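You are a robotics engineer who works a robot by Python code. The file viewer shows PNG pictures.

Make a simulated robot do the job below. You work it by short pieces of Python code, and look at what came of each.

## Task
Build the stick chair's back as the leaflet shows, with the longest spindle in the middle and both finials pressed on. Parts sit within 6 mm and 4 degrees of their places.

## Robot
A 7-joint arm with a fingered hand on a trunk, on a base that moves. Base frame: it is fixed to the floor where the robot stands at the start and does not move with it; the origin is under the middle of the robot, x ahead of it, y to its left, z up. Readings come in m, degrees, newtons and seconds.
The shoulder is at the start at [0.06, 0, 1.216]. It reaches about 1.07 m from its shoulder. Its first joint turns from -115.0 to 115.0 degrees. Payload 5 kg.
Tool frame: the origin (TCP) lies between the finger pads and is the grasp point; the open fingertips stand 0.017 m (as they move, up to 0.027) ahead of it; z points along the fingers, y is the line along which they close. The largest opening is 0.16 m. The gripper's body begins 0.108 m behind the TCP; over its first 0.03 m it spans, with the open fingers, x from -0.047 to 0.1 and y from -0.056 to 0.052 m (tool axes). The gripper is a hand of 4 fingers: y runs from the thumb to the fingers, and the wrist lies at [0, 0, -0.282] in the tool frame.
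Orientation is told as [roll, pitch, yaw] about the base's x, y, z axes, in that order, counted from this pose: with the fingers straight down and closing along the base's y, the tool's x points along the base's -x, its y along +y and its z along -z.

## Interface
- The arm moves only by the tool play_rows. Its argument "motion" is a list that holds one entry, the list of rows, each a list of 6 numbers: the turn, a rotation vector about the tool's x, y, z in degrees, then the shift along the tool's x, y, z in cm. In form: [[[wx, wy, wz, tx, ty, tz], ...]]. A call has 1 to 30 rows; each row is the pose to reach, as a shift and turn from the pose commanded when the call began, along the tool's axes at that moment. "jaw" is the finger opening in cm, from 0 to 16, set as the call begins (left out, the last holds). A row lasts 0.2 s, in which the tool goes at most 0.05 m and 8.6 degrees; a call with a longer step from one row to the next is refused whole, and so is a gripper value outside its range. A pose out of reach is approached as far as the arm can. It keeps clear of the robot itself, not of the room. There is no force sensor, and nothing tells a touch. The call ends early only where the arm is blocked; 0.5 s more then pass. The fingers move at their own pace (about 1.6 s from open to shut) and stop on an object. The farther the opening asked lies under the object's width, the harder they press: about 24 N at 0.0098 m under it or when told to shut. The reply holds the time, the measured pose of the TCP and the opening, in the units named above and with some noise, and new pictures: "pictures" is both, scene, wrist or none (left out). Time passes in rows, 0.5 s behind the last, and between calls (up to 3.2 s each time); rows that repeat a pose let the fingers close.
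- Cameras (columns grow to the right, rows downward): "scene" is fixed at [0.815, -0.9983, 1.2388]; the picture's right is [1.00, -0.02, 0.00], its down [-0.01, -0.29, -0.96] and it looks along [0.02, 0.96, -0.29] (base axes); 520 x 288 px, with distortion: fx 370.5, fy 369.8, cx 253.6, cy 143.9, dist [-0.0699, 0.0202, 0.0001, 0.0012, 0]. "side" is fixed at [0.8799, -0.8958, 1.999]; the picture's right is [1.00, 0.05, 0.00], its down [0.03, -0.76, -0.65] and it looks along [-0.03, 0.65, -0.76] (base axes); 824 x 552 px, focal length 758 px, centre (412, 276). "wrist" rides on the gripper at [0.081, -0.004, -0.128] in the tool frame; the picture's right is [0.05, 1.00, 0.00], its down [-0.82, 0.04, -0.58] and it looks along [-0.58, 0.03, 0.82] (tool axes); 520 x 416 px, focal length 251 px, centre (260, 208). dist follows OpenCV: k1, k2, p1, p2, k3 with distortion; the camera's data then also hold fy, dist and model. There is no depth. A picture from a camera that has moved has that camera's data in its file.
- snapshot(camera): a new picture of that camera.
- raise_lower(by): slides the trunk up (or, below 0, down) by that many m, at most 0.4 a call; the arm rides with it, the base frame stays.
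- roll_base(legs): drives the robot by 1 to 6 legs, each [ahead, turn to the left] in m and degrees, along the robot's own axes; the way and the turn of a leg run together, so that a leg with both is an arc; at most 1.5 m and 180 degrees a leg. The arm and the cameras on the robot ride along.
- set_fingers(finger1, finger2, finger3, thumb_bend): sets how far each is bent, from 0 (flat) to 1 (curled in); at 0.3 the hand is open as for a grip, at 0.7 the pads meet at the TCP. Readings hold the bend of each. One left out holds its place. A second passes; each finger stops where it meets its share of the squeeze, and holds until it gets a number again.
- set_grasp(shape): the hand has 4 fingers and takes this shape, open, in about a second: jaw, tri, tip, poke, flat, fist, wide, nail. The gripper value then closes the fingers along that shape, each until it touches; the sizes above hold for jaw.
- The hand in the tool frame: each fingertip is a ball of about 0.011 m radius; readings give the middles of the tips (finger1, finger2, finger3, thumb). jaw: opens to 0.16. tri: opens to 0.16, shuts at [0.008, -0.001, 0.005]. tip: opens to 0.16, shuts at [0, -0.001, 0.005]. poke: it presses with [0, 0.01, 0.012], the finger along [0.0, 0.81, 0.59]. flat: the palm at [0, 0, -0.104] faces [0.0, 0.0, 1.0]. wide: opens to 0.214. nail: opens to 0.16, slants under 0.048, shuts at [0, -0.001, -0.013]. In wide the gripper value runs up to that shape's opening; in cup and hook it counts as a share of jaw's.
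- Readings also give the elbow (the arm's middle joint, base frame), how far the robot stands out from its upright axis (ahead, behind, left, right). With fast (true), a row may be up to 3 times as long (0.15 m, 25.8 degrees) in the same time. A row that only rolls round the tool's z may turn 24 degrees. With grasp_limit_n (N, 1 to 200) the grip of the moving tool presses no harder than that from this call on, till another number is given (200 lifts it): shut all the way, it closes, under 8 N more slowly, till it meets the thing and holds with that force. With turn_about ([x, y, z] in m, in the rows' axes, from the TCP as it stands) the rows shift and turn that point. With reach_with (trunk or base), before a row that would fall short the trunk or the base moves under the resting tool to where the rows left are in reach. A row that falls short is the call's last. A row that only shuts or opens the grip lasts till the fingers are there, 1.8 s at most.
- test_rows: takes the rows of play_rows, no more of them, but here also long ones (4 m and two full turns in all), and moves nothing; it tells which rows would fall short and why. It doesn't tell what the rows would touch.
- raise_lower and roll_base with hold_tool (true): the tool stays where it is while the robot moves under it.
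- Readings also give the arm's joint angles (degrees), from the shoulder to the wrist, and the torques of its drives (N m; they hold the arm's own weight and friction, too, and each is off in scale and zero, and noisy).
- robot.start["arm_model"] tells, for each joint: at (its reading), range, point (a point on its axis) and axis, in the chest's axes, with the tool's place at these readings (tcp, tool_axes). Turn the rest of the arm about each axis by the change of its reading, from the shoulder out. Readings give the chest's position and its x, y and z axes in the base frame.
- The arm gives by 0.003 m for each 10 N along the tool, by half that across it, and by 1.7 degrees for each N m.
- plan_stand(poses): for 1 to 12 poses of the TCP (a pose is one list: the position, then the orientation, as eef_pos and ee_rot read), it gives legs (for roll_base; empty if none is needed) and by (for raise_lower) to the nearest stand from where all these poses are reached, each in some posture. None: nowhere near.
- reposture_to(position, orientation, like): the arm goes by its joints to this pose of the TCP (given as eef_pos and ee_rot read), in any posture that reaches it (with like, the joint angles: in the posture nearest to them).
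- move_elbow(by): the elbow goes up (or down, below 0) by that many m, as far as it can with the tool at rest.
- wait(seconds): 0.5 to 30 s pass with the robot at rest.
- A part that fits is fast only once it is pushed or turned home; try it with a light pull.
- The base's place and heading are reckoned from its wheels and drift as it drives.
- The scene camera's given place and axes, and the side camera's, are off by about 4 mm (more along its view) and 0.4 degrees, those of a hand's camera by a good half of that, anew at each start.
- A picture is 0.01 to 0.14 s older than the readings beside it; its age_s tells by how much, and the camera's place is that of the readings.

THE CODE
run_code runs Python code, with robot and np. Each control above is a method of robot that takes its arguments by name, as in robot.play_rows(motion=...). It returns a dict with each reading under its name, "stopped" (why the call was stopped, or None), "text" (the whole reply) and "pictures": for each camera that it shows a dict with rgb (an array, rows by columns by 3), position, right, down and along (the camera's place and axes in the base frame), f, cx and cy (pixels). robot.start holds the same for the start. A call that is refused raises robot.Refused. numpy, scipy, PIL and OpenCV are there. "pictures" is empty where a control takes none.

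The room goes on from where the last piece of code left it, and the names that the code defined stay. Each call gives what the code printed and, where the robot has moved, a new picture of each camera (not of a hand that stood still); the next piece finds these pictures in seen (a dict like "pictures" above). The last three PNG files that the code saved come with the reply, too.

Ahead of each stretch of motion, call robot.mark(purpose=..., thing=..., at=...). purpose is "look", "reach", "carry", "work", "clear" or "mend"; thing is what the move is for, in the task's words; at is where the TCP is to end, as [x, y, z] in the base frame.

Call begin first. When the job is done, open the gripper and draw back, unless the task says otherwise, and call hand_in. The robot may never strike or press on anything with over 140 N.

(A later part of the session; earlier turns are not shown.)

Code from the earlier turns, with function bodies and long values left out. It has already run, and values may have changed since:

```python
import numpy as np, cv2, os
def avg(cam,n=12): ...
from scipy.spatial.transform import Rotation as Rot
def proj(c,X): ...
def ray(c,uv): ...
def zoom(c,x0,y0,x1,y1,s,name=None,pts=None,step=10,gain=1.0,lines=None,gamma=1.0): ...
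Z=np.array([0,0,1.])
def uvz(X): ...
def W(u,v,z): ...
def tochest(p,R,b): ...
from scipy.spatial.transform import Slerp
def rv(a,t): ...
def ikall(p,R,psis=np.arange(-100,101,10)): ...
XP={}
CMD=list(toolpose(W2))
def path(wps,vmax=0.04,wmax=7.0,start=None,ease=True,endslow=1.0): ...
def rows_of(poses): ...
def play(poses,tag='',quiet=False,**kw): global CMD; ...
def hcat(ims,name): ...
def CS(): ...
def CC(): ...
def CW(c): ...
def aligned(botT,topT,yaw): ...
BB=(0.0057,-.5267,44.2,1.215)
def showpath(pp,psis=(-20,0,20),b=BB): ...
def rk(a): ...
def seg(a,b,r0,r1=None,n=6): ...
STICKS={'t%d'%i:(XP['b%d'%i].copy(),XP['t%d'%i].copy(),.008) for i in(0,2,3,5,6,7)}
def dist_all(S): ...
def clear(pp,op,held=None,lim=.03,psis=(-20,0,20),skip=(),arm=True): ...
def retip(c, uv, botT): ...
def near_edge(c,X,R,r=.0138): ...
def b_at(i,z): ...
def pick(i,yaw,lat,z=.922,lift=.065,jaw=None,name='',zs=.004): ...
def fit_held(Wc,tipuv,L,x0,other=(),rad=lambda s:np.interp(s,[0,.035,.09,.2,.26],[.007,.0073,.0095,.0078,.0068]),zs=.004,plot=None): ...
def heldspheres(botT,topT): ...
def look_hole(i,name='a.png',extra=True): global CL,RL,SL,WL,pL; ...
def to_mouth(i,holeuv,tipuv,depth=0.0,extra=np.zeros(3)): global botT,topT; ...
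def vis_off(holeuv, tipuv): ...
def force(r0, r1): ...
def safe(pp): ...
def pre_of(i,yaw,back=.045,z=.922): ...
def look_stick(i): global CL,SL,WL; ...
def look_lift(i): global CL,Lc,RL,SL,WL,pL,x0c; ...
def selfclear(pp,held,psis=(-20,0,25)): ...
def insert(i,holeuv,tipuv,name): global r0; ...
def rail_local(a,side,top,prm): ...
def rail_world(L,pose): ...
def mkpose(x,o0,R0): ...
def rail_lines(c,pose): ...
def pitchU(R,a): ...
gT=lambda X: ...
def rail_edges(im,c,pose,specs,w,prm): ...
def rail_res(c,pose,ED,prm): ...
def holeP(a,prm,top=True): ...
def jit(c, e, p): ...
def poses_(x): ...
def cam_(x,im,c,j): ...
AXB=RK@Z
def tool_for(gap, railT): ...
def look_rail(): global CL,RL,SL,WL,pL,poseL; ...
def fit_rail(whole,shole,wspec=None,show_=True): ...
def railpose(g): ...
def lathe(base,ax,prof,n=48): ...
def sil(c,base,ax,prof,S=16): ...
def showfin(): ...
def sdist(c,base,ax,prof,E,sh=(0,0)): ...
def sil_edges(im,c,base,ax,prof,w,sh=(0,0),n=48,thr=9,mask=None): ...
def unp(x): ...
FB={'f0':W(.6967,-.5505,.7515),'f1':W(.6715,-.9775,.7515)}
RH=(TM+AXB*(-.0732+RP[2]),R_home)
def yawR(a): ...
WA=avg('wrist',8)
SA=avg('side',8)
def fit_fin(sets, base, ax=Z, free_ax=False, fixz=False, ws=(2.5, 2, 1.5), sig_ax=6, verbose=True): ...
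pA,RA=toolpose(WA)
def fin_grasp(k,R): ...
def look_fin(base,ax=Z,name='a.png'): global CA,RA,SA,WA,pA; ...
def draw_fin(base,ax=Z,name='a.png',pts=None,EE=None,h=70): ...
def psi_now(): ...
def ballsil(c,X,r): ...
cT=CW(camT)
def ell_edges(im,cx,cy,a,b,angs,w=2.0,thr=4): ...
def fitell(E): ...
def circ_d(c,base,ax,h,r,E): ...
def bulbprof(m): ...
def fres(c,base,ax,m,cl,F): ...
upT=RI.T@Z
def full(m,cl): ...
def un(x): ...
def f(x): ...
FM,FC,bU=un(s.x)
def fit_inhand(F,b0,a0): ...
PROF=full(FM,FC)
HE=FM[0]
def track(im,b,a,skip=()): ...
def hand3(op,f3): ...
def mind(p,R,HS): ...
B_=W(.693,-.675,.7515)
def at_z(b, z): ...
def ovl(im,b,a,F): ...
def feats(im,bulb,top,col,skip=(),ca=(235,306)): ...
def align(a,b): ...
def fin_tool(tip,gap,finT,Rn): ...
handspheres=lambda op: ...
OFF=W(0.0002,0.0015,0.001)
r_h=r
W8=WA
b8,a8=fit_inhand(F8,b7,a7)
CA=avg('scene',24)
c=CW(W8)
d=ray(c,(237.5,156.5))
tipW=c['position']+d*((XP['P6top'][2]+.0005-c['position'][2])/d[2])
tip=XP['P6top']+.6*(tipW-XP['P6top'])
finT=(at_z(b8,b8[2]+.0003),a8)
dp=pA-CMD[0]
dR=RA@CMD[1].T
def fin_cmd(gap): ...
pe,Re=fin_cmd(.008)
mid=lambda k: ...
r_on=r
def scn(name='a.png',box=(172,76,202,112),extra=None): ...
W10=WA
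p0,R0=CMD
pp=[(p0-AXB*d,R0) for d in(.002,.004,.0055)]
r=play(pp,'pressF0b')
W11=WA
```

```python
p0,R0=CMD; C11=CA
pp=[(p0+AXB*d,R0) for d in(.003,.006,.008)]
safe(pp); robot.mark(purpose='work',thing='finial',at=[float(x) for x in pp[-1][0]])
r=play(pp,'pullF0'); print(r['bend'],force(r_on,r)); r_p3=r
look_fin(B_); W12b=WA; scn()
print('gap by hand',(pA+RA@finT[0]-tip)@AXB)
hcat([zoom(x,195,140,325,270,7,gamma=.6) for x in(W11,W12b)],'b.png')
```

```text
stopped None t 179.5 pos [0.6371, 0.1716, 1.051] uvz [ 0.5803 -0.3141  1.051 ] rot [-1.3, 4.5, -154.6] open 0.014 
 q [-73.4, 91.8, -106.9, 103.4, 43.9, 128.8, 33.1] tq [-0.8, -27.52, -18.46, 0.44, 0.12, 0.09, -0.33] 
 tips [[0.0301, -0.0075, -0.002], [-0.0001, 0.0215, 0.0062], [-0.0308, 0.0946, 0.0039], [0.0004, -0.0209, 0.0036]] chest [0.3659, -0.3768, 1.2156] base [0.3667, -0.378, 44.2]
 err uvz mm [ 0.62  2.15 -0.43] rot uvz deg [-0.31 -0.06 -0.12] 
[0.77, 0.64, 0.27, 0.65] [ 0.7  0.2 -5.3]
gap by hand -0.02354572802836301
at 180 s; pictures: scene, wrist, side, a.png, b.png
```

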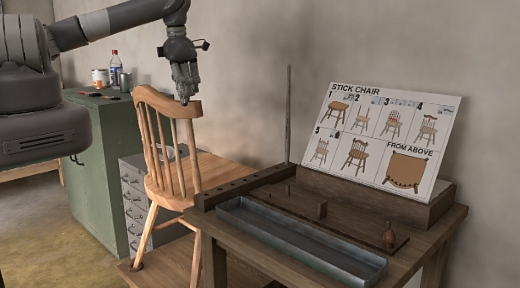

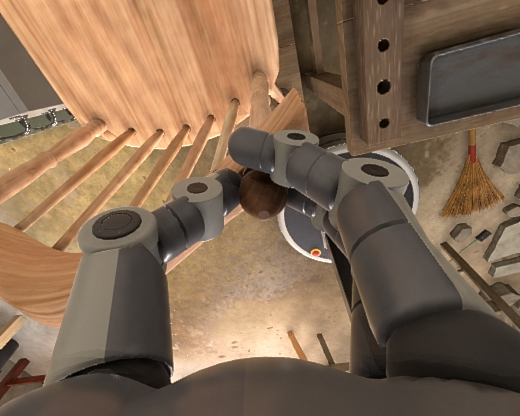

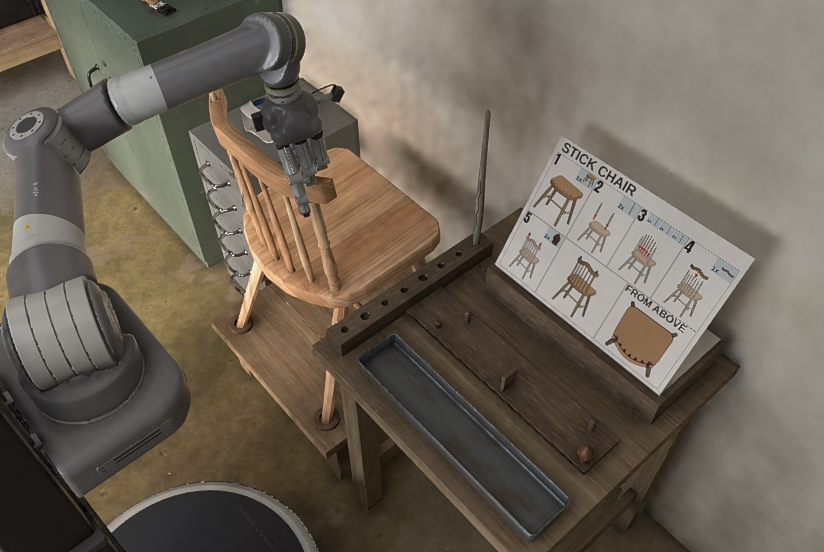

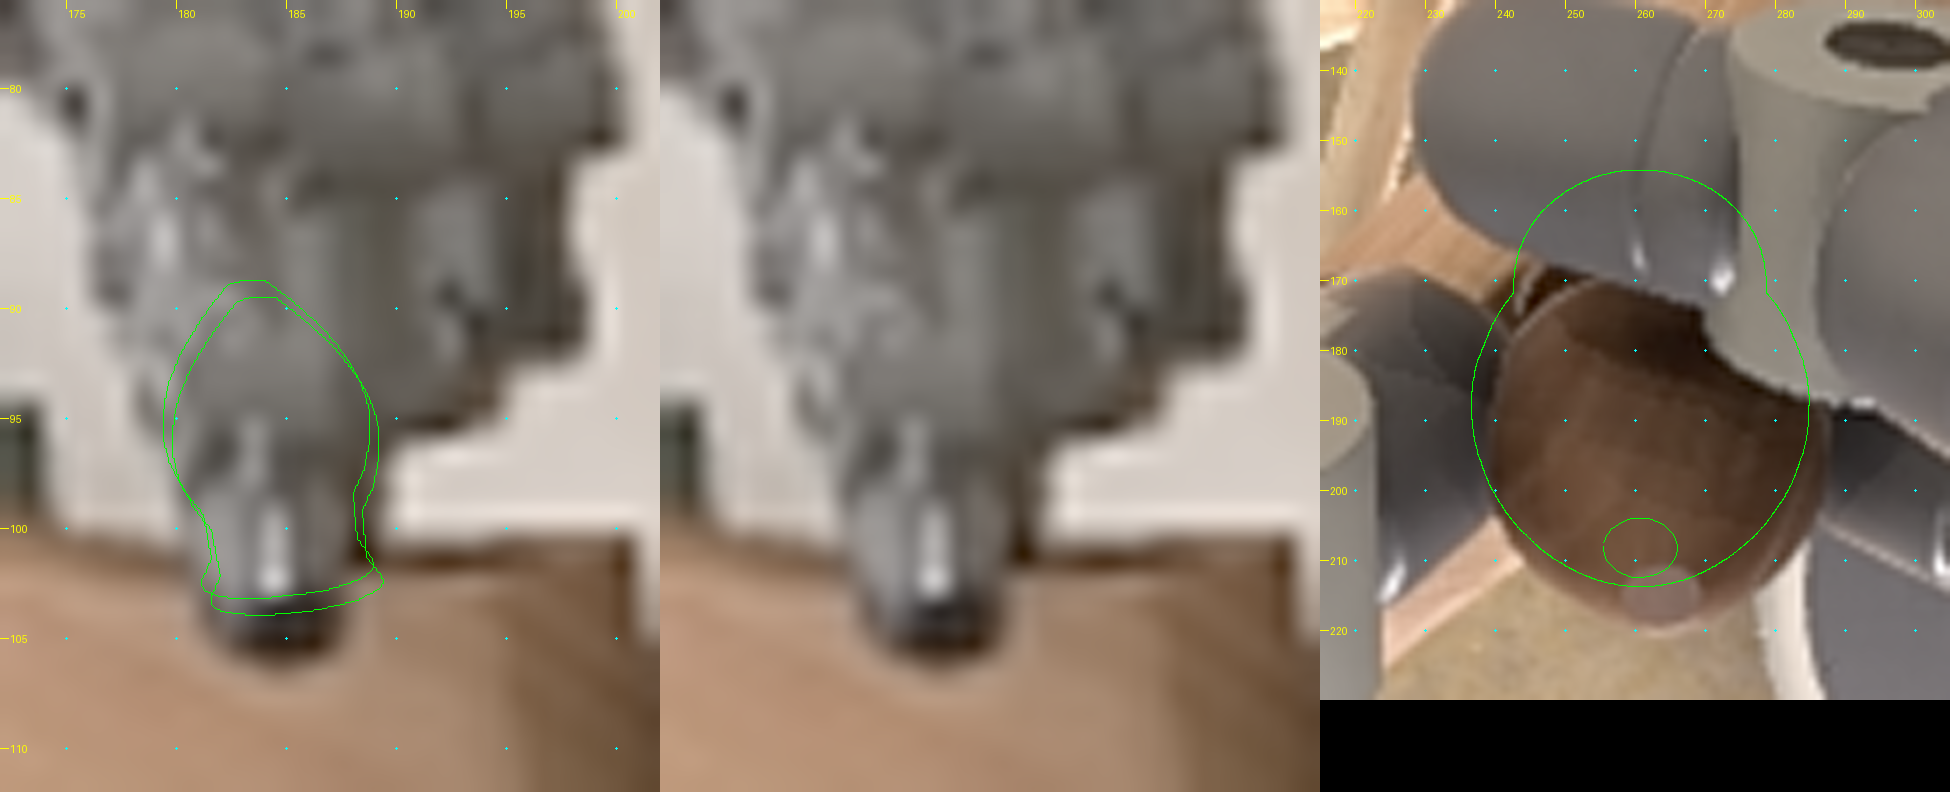

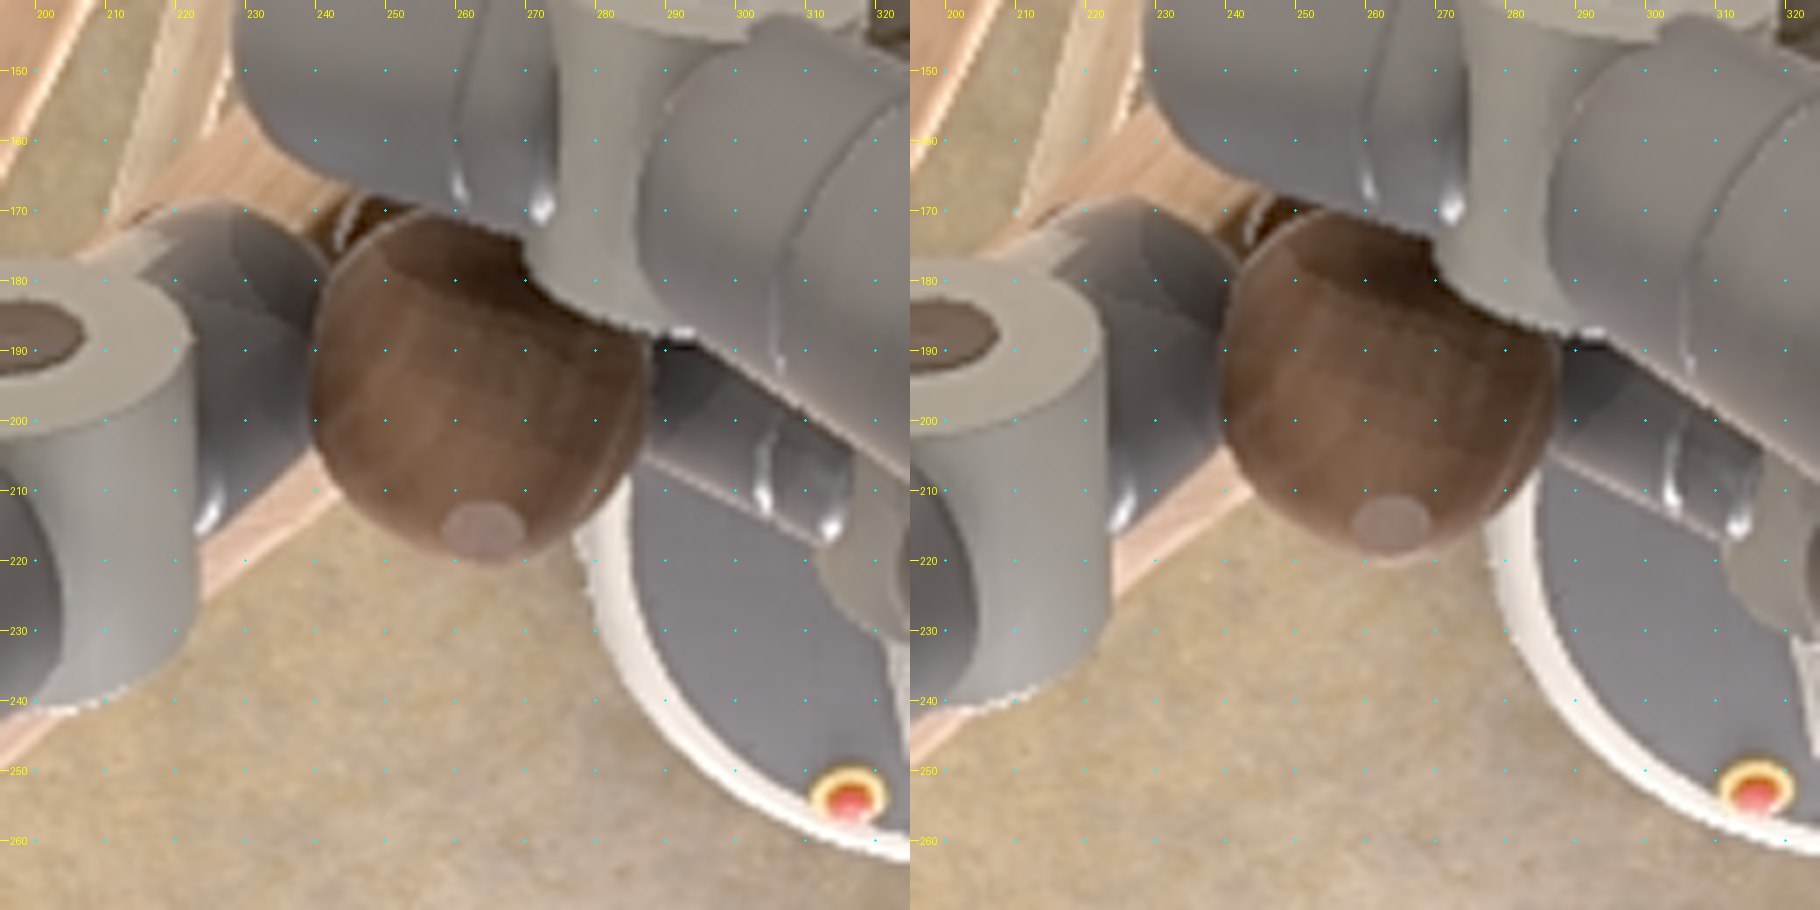

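```python
p0,R0=CMD
pp=[(p0,R0),(p0+AXB*.001,R0)]+[(p0+AXB*d,R0) for d in(.012,.032,.047,.052)]
safe(pp); robot.mark(purpose='clear',thing='finial',at=[float(x) for x in pp[-1][0]])
r=play(pp,'relF0',jaw=4.6); r_free=r
look_fin(B_); CA=avg('scene',24); W13=WA; C13=CA
seat=tip-AXB*.0208
draw_fin(seat,AXB)
hcat([zoom(CA,172,80,202,110,26,gamma=.7,step=5),zoom(WA,220,110,300,200,9,gamma=.7)],'b.png')
```

```text
stopped None t 182.0 pos [0.6327, 0.1682, 1.1042] uvz [ 0.5747 -0.3135  1.1042] rot [-1.5, 4.6, -154.5] open 0.0469 
 q [-73.7, 85.0, -108.7, 101.5, 37.0, 129.2, 32.9] tq [-0.41, -25.8, -16.26, -1.17, 0.02, 0.12, -0.3] 
 tips [[0.0299, 0.033, 0.0062], [-0.0001, 0.034, 0.0063], [-0.0308, 0.1248, -0.015], [0.0, -0.0358, 0.0044]] chest [0.3658, -0.377, 1.2158] base [0.3667, -0.378, 44.2]
 err uvz mm [0.12 1.87 1.26] rot uvz deg [-0.06 -0.12  0.01]
at 182 s; pictures: scene, wrist, side, a.png, b.png
```

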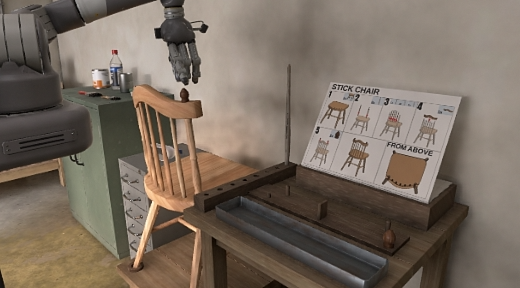

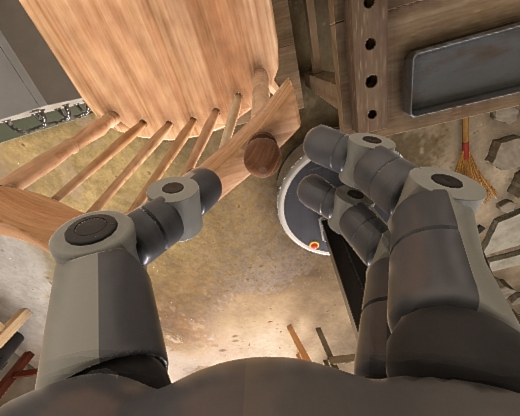

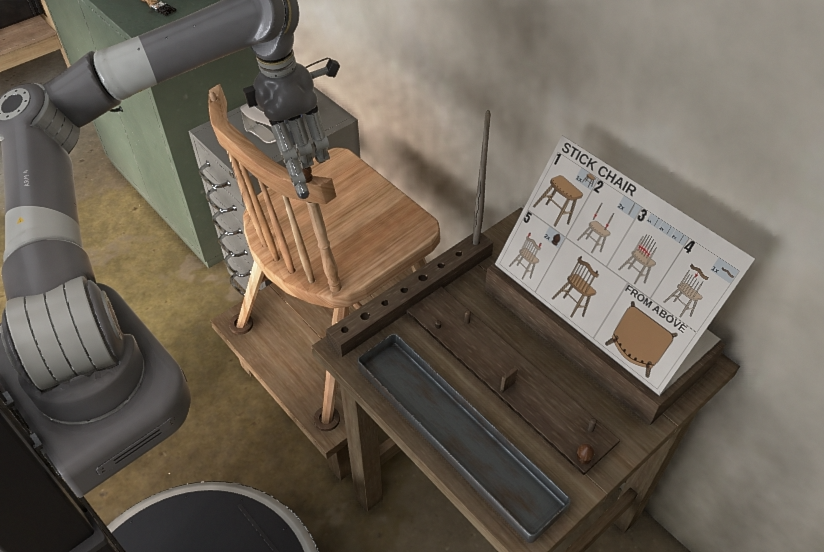

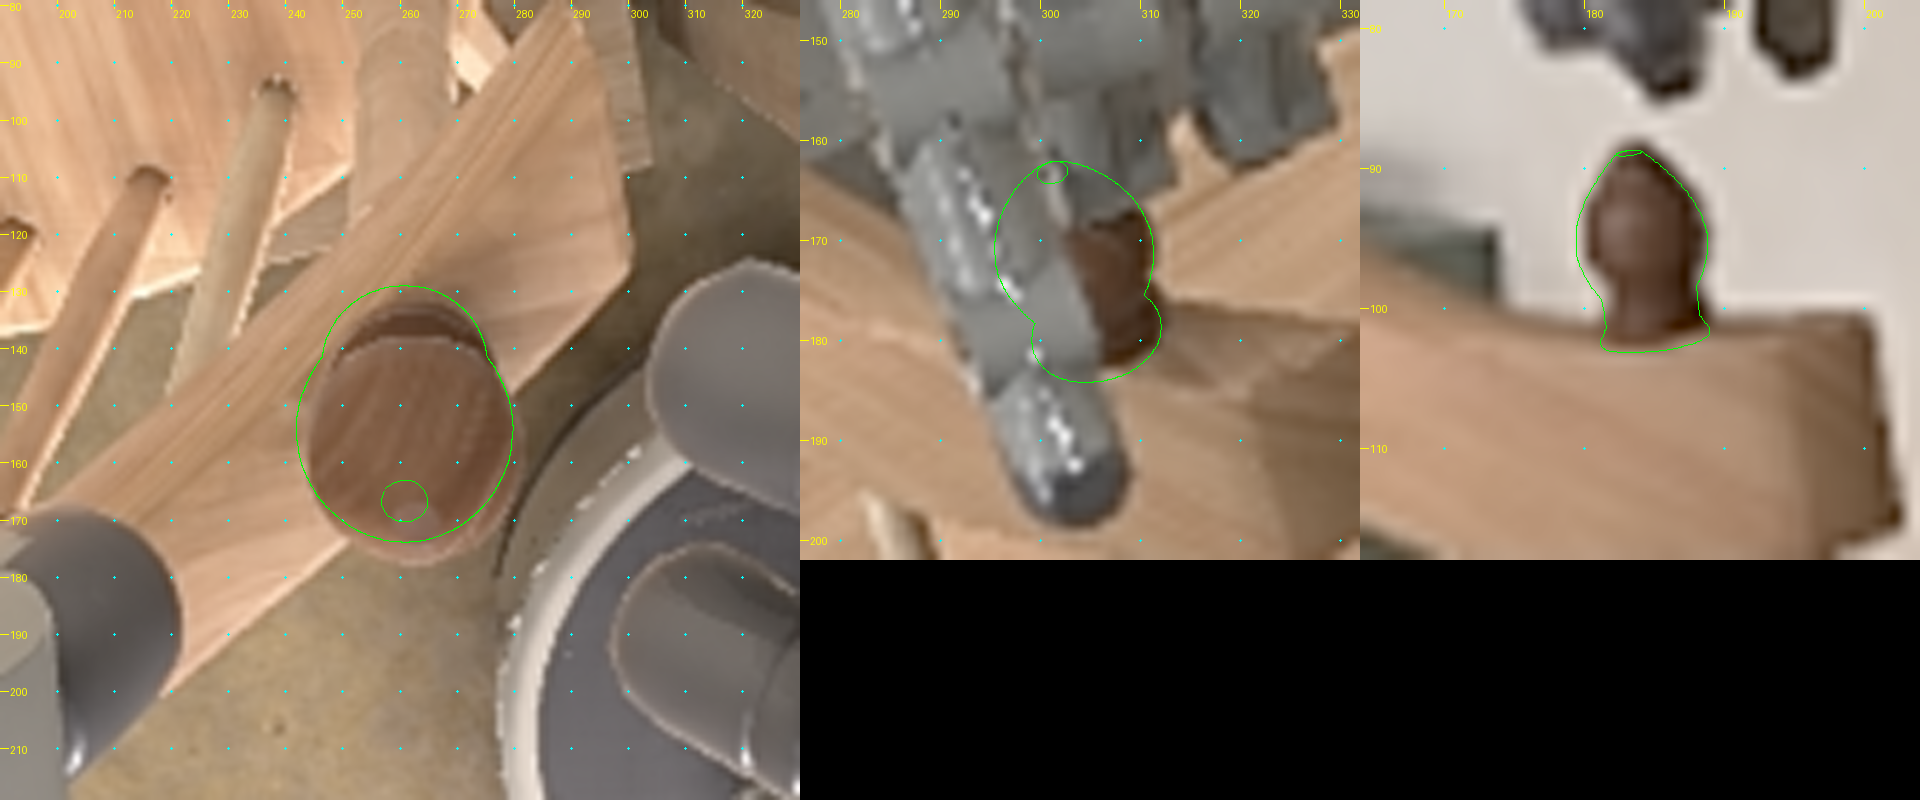

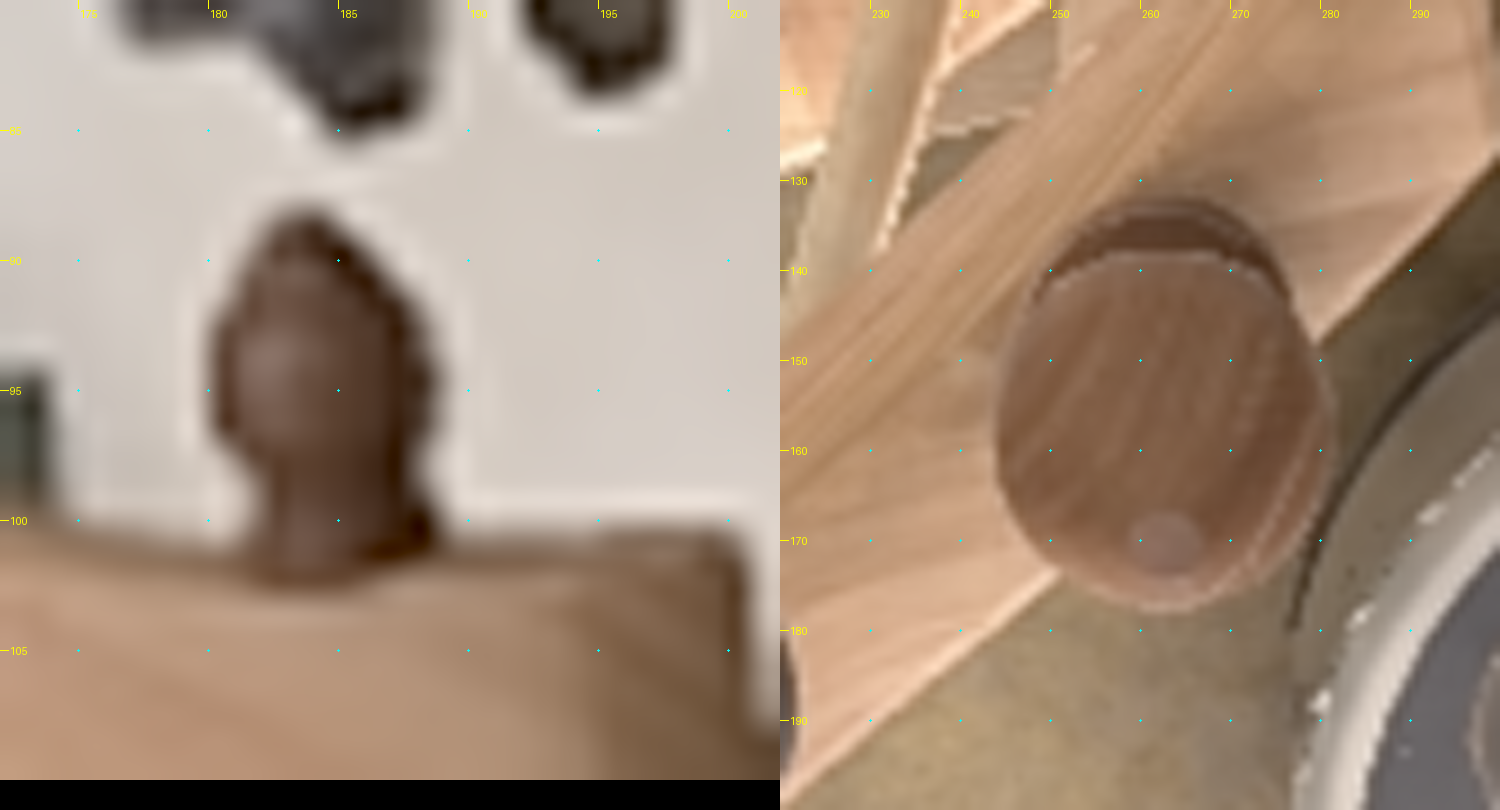

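```python
F13=feats(W13,(262.6,157.6,18.7,19.8),(263,170.2,4.2,3.7),(262,145.8,14,14)); b13,a13=fit_inhand(F13,np.array([-.002,.003,.074]),upT)
bS,aS,_=fit_fin([(C13,CC(),.4,lambda L:L[:,1]<99.5)],seat+AXB*.001,AXB); print('scene: base over nominal seat',(bS-seat)@AXB)
topz=(RA.T@(bS+AXB*.0435-pA))[2]; d=ray(cT,(263,170.2)); topT=cT['position']+d*(topz-cT['position'][2])/d[2]; print('top in tool',topT*1000,(b13+a13*FM[2])*1000)
```

```text
bulb [ 0.4  3.  50.7] base [ 0.9  3.  73.1] tilt x,y deg [-1.3  0. ] sd [0.26 0.07 0.59 0.25 0.29] [np.float64(0.43), np.float64(0.18), np.float64(0.19)]
x [-1.89 20.53 -2.16 -0.    0.  ] sd [ 2.81 18.18  2.72  0.01  0.01] [(43, 0.07)]
scene: base over nominal seat -0.0024230115393825574
top in tool [-3.512   3.2819 37.8444] [-0.0367  2.9905 30.108 ]
at 182 s; pictures: none, as the robot has not moved
```

```python
p0,R0=CMD; lat=R0@np.array([-.0006,.0021,0])
pp=[(p0+lat*k-AXB*d,R0) for k,d in((.6,.001),(1,.004),(1,.010),(1,.016),(1,.020),(1,.023),(1,.026),(1,.028))]
safe(pp); robot.mark(purpose='work',thing='finial',at=[float(x) for x in pp[-1][0]])
r=play(pp,'topF0',jaw=0); print(r['bend'],force(r_free,r)); r_t=r
look_fin(B_); W14=WA; C14=CA
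hcat([zoom(C13,172,80,202,110,22,gamma=.7,step=5),zoom(CA,172,80,202,110,22,gamma=.7,step=5),zoom(WA,215,130,305,230,6.6,gamma=.7)],'b.png')
```

```text
stopped None t 184.1 pos [0.6333, 0.167, 1.0777] uvz [ 0.5743 -0.3148  1.0777] rot [-1.5, 4.6, -154.5] open 0.0035 
 q [-73.6, 87.9, -108.0, 102.9, 39.9, 129.0, 32.5] tq [-0.78, -24.72, -15.15, -0.28, 0.1, 0.09, -0.29] 
 tips [[0.03, 0.0081, 0.0066], [0.0004, 0.0135, 0.0069], [-0.0308, 0.1248, -0.015], [-0.0007, -0.0173, 0.0063]] chest [0.3661, -0.3773, 1.2119] base [0.3667, -0.3781, 44.2]
 err uvz mm [-0.35  1.07  2.12] rot uvz deg [-0.06 -0.21 -0.02] 
[0.71, 0.68, 0.01, 0.68] [2.1 0.4 2.3]
at 184 s; pictures: scene, wrist, side, b.png
```

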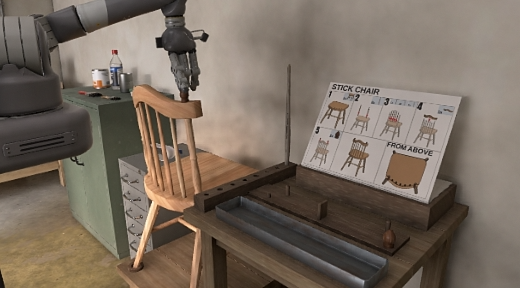

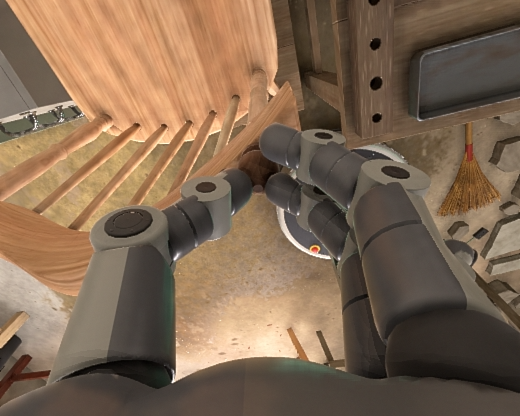

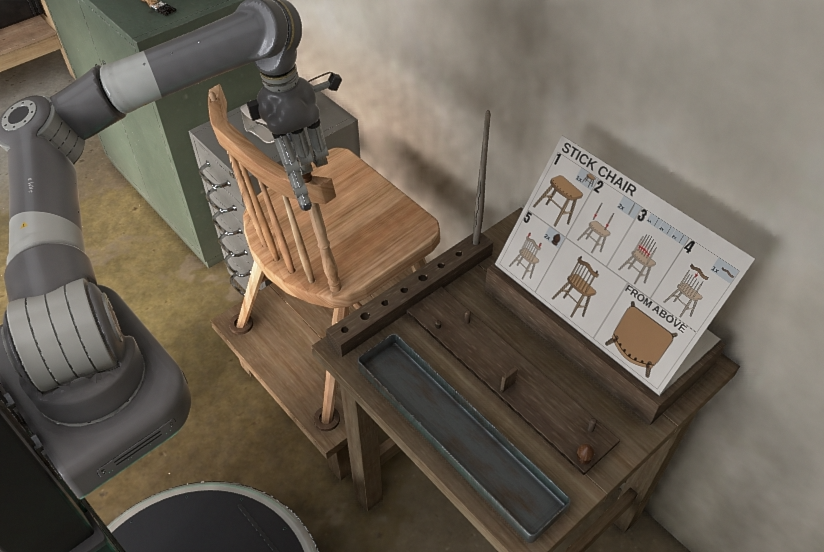

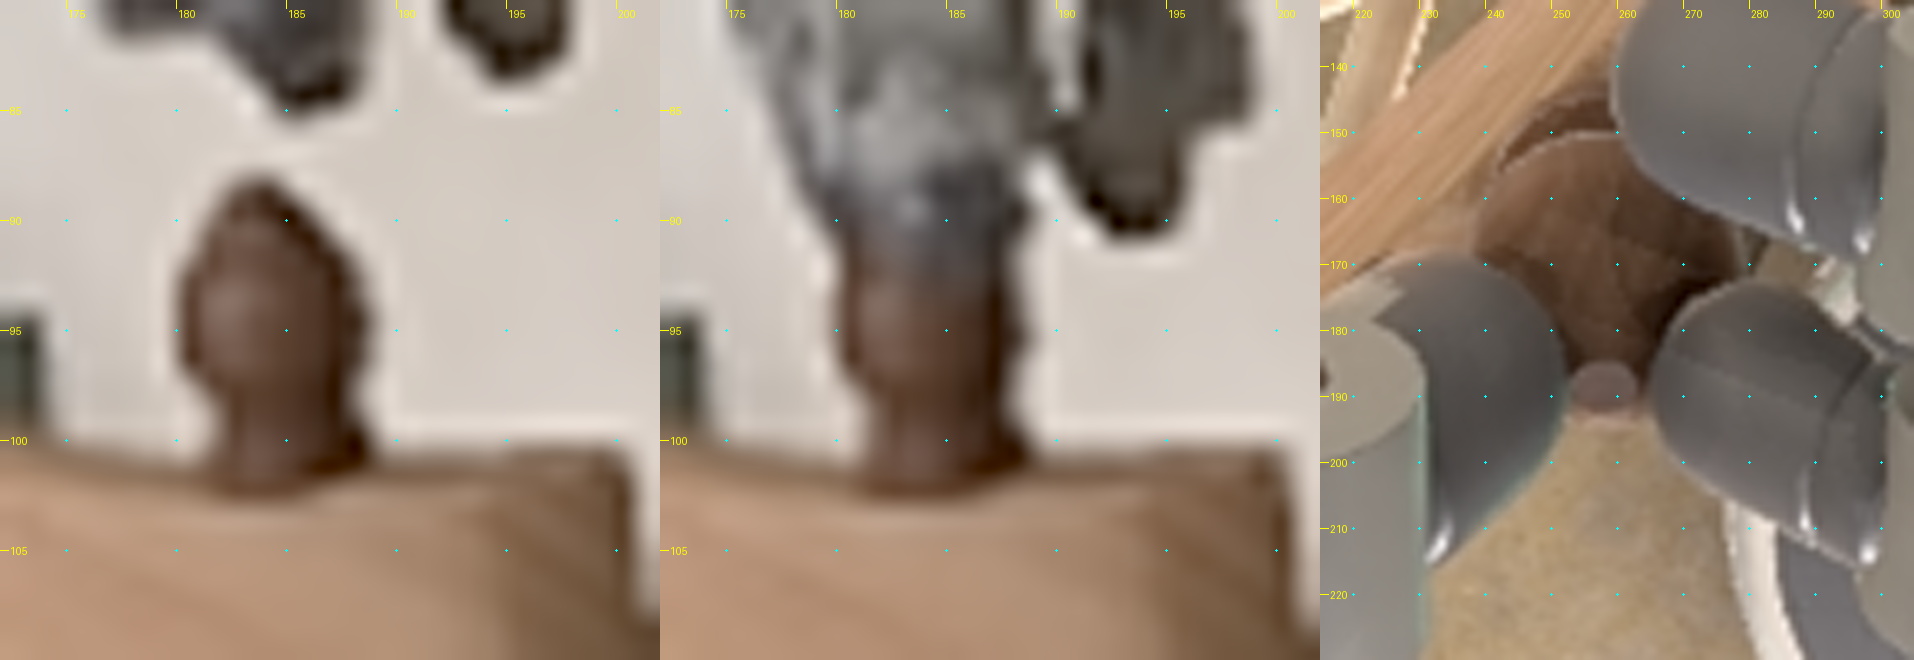

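```python
p0,R0=CMD
pp=[(p0-AXB*d,R0) for d in(.001,.0025,.004,.0055,.007)]
safe(pp); r=play(pp,'topF0b'); print(r['bend'],force(r_free,r)); r_t=r
look_fin(B_); W15=WA; C15=CA
hcat([zoom(C13,172,80,202,110,22,gamma=.7,step=5),zoom(CA,172,80,202,110,22,gamma=.7,step=5),zoom(WA,215,130,305,230,6.6,gamma=.7)],'b.png')
```

```text
stopped None t 185.4 pos [0.6358, 0.1676, 1.0792] uvz [ 0.5766 -0.3161  1.0792] rot [-1.5, 4.8, -154.7] open 0.0031 
 q [-73.5, 88.1, -108.1, 102.8, 40.3, 128.8, 32.7] tq [-0.08, -19.54, -8.21, -0.32, 0.23, 0.21, -0.3] 
 tips [[0.0302, 0.0054, 0.0055], [0.0002, 0.0124, 0.007], [-0.0295, 0.1159, -0.0066], [-0.0004, -0.017, 0.0046]] chest [0.3661, -0.3787, 1.2135] base [0.3667, -0.3781, 44.2]
 err uvz mm [0.11 1.67 8.63] rot uvz deg [-0.18 -0.48 -0.01] 
[0.72, 0.69, 0.08, 0.68] [-0.7  0.3 18.7]
at 185 s; pictures: scene, wrist, side, b.png
```

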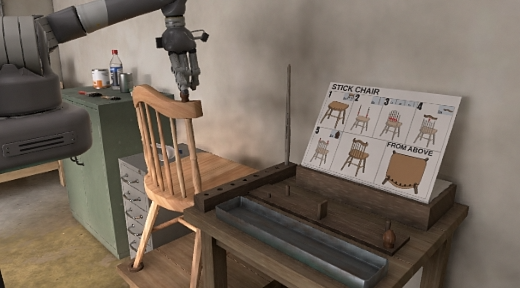

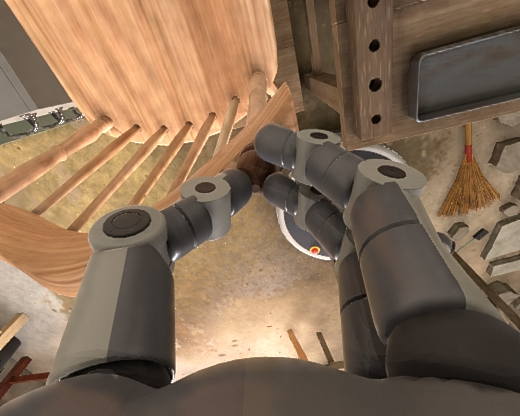

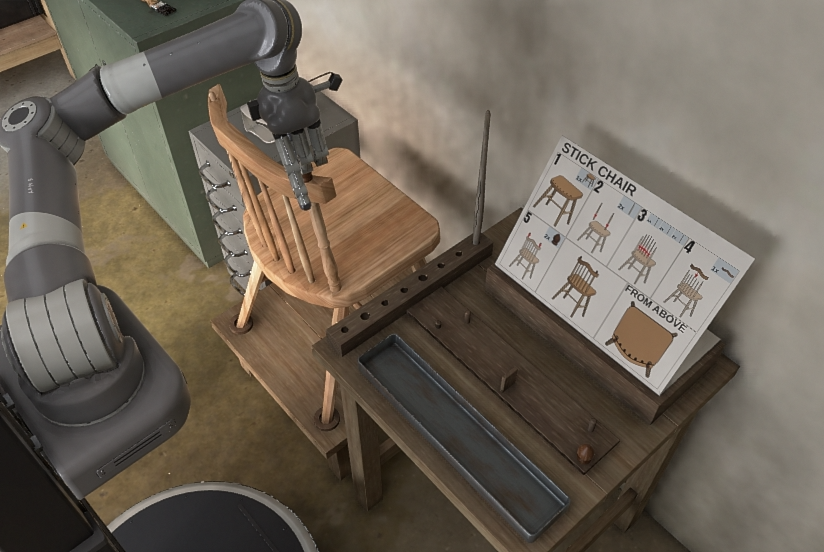

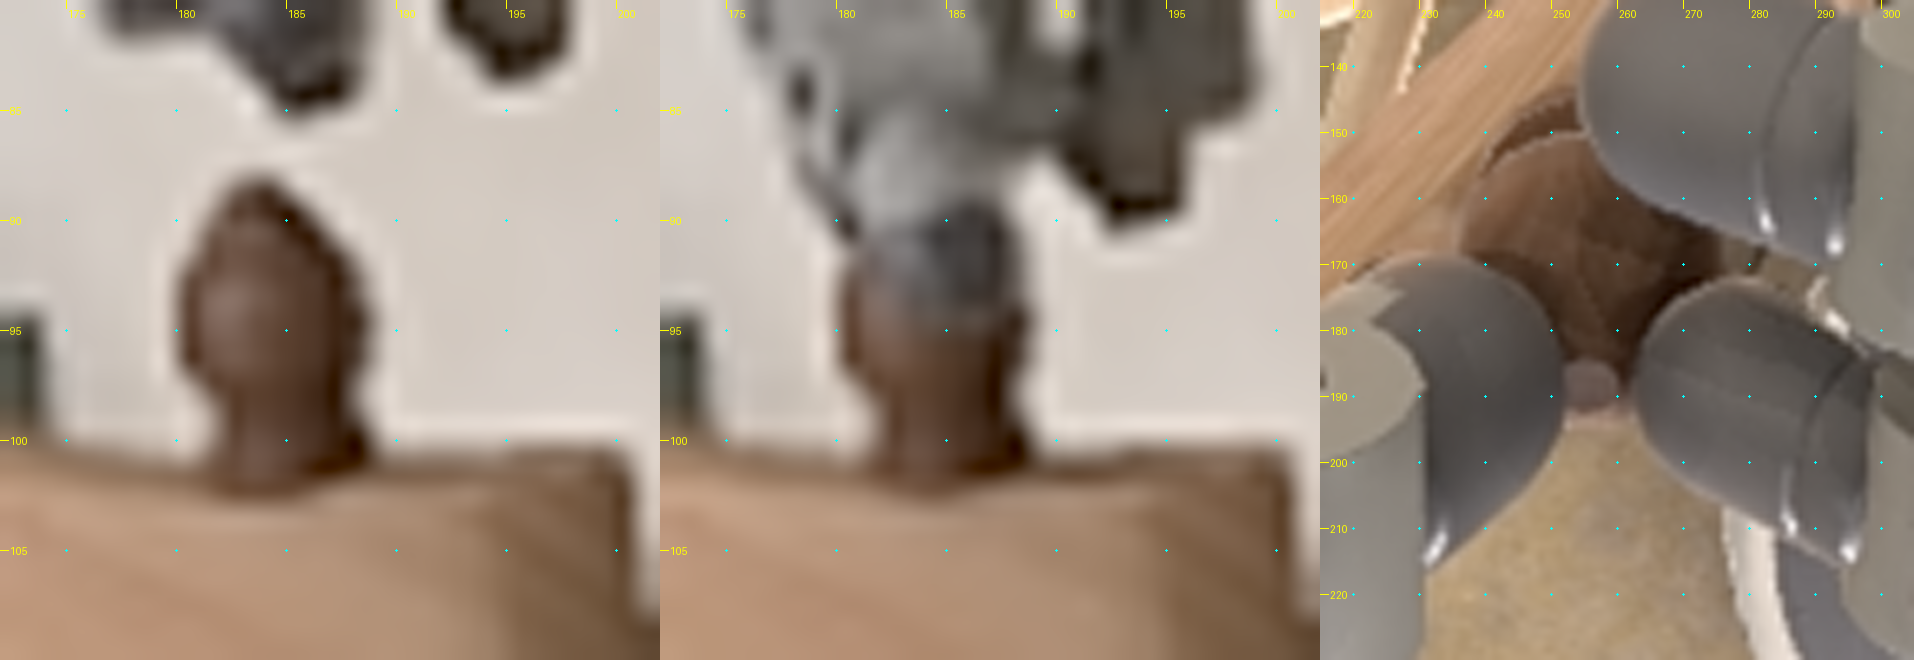

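```python
p0,R0=CMD
pp=[(p0-AXB*d,R0) for d in(.002,.004)]
safe(pp); r=play(pp,'topF0c'); print(r['bend'],force(r_free,r)); r_t=r
look_fin(B_); W16=WA; C16=CA
hcat([zoom(C13,172,80,202,110,22,gamma=.7,step=5),zoom(CA,172,80,202,110,22,gamma=.7,step=5),zoom(WA,215,130,305,230,6.6,gamma=.7)],'b.png')
STICKS['F6']=(seat+AXB*.012,seat+AXB*.031,.015)
b,a,EE=fit_fin([(SA,CS(),.6,None),(CA,CC(),.6,None)],FB['f1'],fixz=True); print('f1',uvz(b),uvz(FB['f1']))
```

```text
stopped None t 185.9 pos [0.6357, 0.1672, 1.0772] uvz [ 0.5762 -0.3163  1.0772] rot [-1.6, 5.0, -154.5] open 0.0035 
 q [-73.6, 88.3, -108.1, 102.9, 40.5, 128.7, 32.8] tq [-0.04, -15.92, -4.11, 0.44, 0.34, 0.2, -0.39] 
 tips [[0.0302, 0.0054, 0.0055], [0.0002, 0.0124, 0.007], [-0.0295, 0.1159, -0.0066], [-0.0004, -0.017, 0.0046]] chest [0.3658, -0.3792, 1.2136] base [0.3667, -0.3781, 44.2]
 err uvz mm [-1.58  1.59 12.12] rot uvz deg [-0.2  -0.63 -0.15] 
[0.72, 0.69, 0.08, 0.68] [-0.4  0.7 28.4]
x [-0.01 -0.56  0.08 -0.    0.  ] sd [0.21 0.34 0.29 0.01 0.01] [(48, 0.23), (57, 0.17)]
f1 [ 0.6711 -0.9779  0.7516] [ 0.6715 -0.9775  0.7515]
at 186 s; pictures: scene, wrist, side, b.png
```

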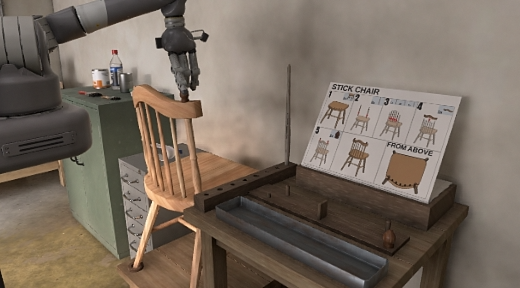

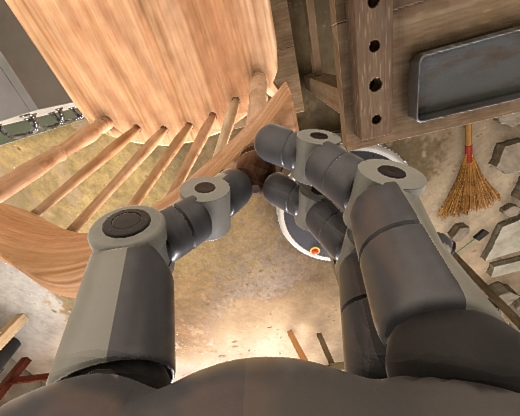

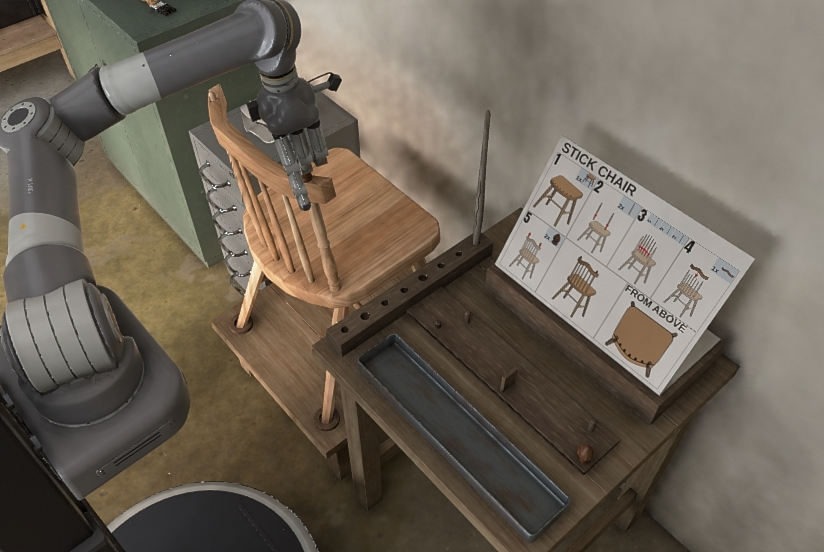

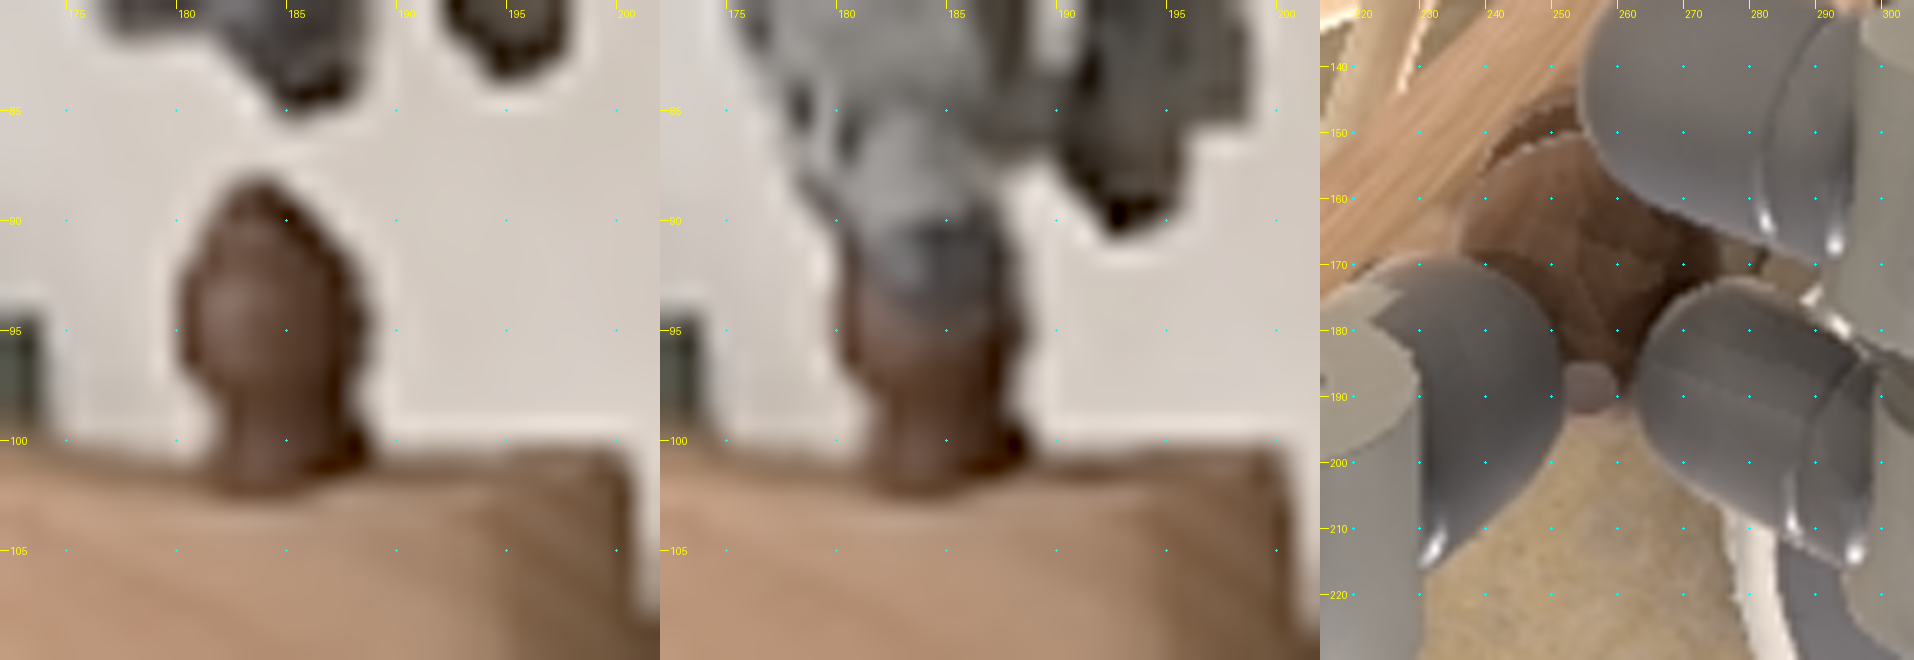

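```python
FB['f1']=np.r_[b[:2],.7515]; STICKS['f1']=(FB['f1']+Z*.012,FB['f1']+Z*.030,.0147)
TILT=Rot.from_euler('y',10,degrees=True).as_matrix()
Rg=yawR(-100)@TILT; print(uvz(Rg[:,2]))
GT=np.array([0,0,.0058]); pg=FB['f1']+Z*HE-Rg@GT
p0,R0=CMD
hov=pg-OFF+Z*.045
wps=[(p0+AXB*.045,R0),(W(.60,-.42,1.125),R0),(W(.655,-.75,1.03),Slerp([0,1],Rot.from_matrix([R0,Rg]))(.7).as_matrix()),(hov+W(0,.025,.06),Rg),(hov,Rg)]
pp=path(wps,vmax=.046); print(len(pp)); clear(pp[2:],.046,lim=.06,psis=(-115,-100,-80,-60,-30,0)); clear([(pg,Rg)],.046,lim=.03,arm=False); t=robot.test_rows(motion=[rows_of(pp+[(pg,Rg)])]); print(t['text'][:200])
axT=Rg.T@Z; fT=(GT-axT*HE,axT)
for yw in(-75,-65,-55,-40):
    p,R=fin_tool(XP['P0top'],-.026,fT,yawR(yw)@TILT); print(yw,uvz(p),[ (s[1],np.round(s[2]).tolist()) for s in ikall(*tochest(p,R,BB),psis=(-80,)) if s[2][5]>0]); clear([(p,R)],.046,lim=.03,arm=False)
```

```text
[ 0.171  -0.0302 -0.9848]
20
clear: hand-f1 23mm@17, hand-F6 41mm@0, hand-peg1 42mm@17, hand-tray 44mm@17, hand-P6 50mm@0, hand-plate 55mm@17
clear: hand-f1 8mm@0, hand-plate 11mm@0, hand-table 18mm@0, hand-tray 24mm@0, hand-peg1 29mm@0
every row is in reach
fingertips at the last pose, as now bent (base frame): [[1.187, -0.236, 0.781], [1.166, -0.257, 0.773], [1.197, -0.362, 0.782], [1.15, -0.234, 0.776]]
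-75 [0.5835 0.0164 1.0485] [(-80, [-83.0, 77.0, -86.0, 66.0, 47.0, 91.0, 66.0])]
clear: hand-rl8 7mm@0, hand-rl6 7mm@0, hand-P0 7mm@0, hand-rl7 8mm@0, hand-rl9 9mm@0, hand-rl5 17mm@0, hand-rb6 17mm@0, hand-rb7 21mm@0, hand-S2 23mm@0, hand-rb5 24mm@0
-65 [0.5836 0.0163 1.0485] [(-80, [-83.0, 77.0, -87.0, 67.0, 50.0, 91.0, 55.0])]
clear: hand-P0 8mm@0, hand-rl8 10mm@0, hand-rl9 10mm@0, hand-rl7 22mm@0, hand-rl6 23mm@0
-55 [0.5837 0.0161 1.0485] [(-80, [-83.0, 77.0, -87.0, 68.0, 51.0, 92.0, 43.0])]
clear: hand-P0 8mm@0, hand-rl8 12mm@0, hand-rl9 12mm@0, hand-rl7 28mm@0
-40 [0.5839 0.0159 1.0485] [(-80, [-82.0, 77.0, -87.0, 68.0, 53.0, 93.0, 26.0])]
clear: hand-P0 8mm@0, hand-rl9 14mm@0, hand-rl8 15mm@0
at 186 s; pictures: scene, wrist, side
```

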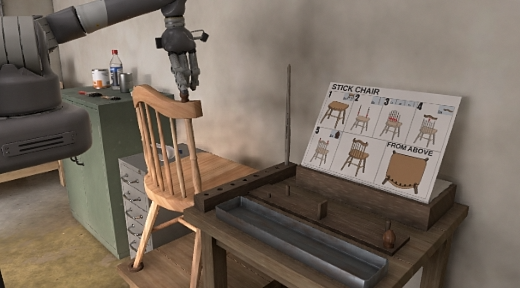

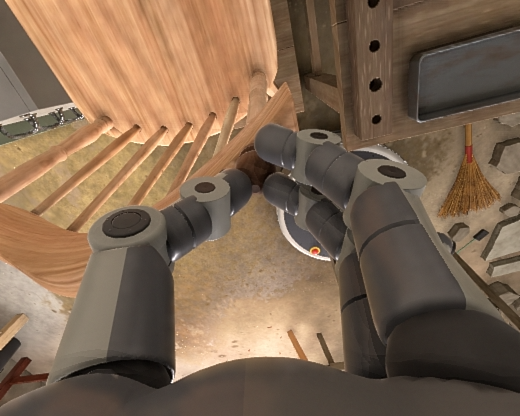

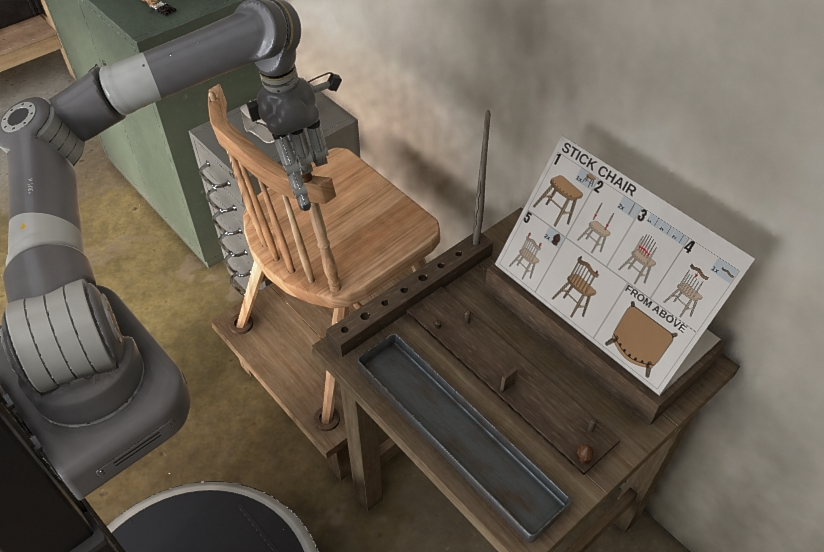

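```python
p0,R0=CMD
robot.mark(purpose='clear',thing='finial',at=[float(x) for x in p0+AXB*.045])
r=play([(p0+AXB*d,R0) for d in(.010,.028,.045)],'offF0',quiet=True)
wps=[(W(.60,-.42,1.12),R0),(W(.655,-.75,1.02),Slerp([0,1],Rot.from_matrix([R0,Rg]))(.7).as_matrix()),(hov+W(0,.025,.06),Rg),(hov,Rg)]
pp=path(wps,vmax=.046); clear(pp,.046,lim=.04,psis=(-115,-100,-80,-60,-30,0)); safe(pp)
robot.mark(purpose='reach',thing='second finial',at=[float(x) for x in pg])
r=play(pp,'preF1',jaw=4.6)
look_fin(FB['f1']); W20=WA; draw_fin(FB['f1'])
hcat([zoom(SA,195,70,350,230,6,lines=rail_lines(CS(),RH),pts=proj(CS(),[XP['P0top']])),zoom(CA,120,70,215,135,10,pts=proj(CC(),[XP['P0top']]))],'b.png'); S20=SA; C20=CA
```

```text
err uvz mm [1.01 3.57 1.71] rot uvz deg [-0.1  -0.19  0.05] 
clear: hand-f1 23mm@18, hand-F6 27mm@0, hand-P6 36mm@0
stopped None t 191.4 pos [1.1608, -0.2503, 0.8235] uvz [ 0.6697 -0.9806  0.8235] rot [0.0, 10.2, -146.7] open 0.0463 
 q [10.0, 98.1, -85.7, 57.9, 76.1, 91.7, 3.5] tq [-1.13, -34.23, -14.11, 1.66, 0.41, 0.02, -0.37] 
 tips [[0.0297, 0.0328, 0.0062], [0.0002, 0.033, 0.0068], [-0.0302, 0.1246, -0.0158], [0.0, -0.0361, 0.0043]] chest [0.3669, -0.3774, 1.2148] base [0.3667, -0.3781, 44.2]
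 err uvz mm [ 0.67 -0.94 -0.57] rot uvz deg [ 0.03 -0.17 -0.37]
at 191 s; pictures: scene, wrist, side, a.png, b.png
```

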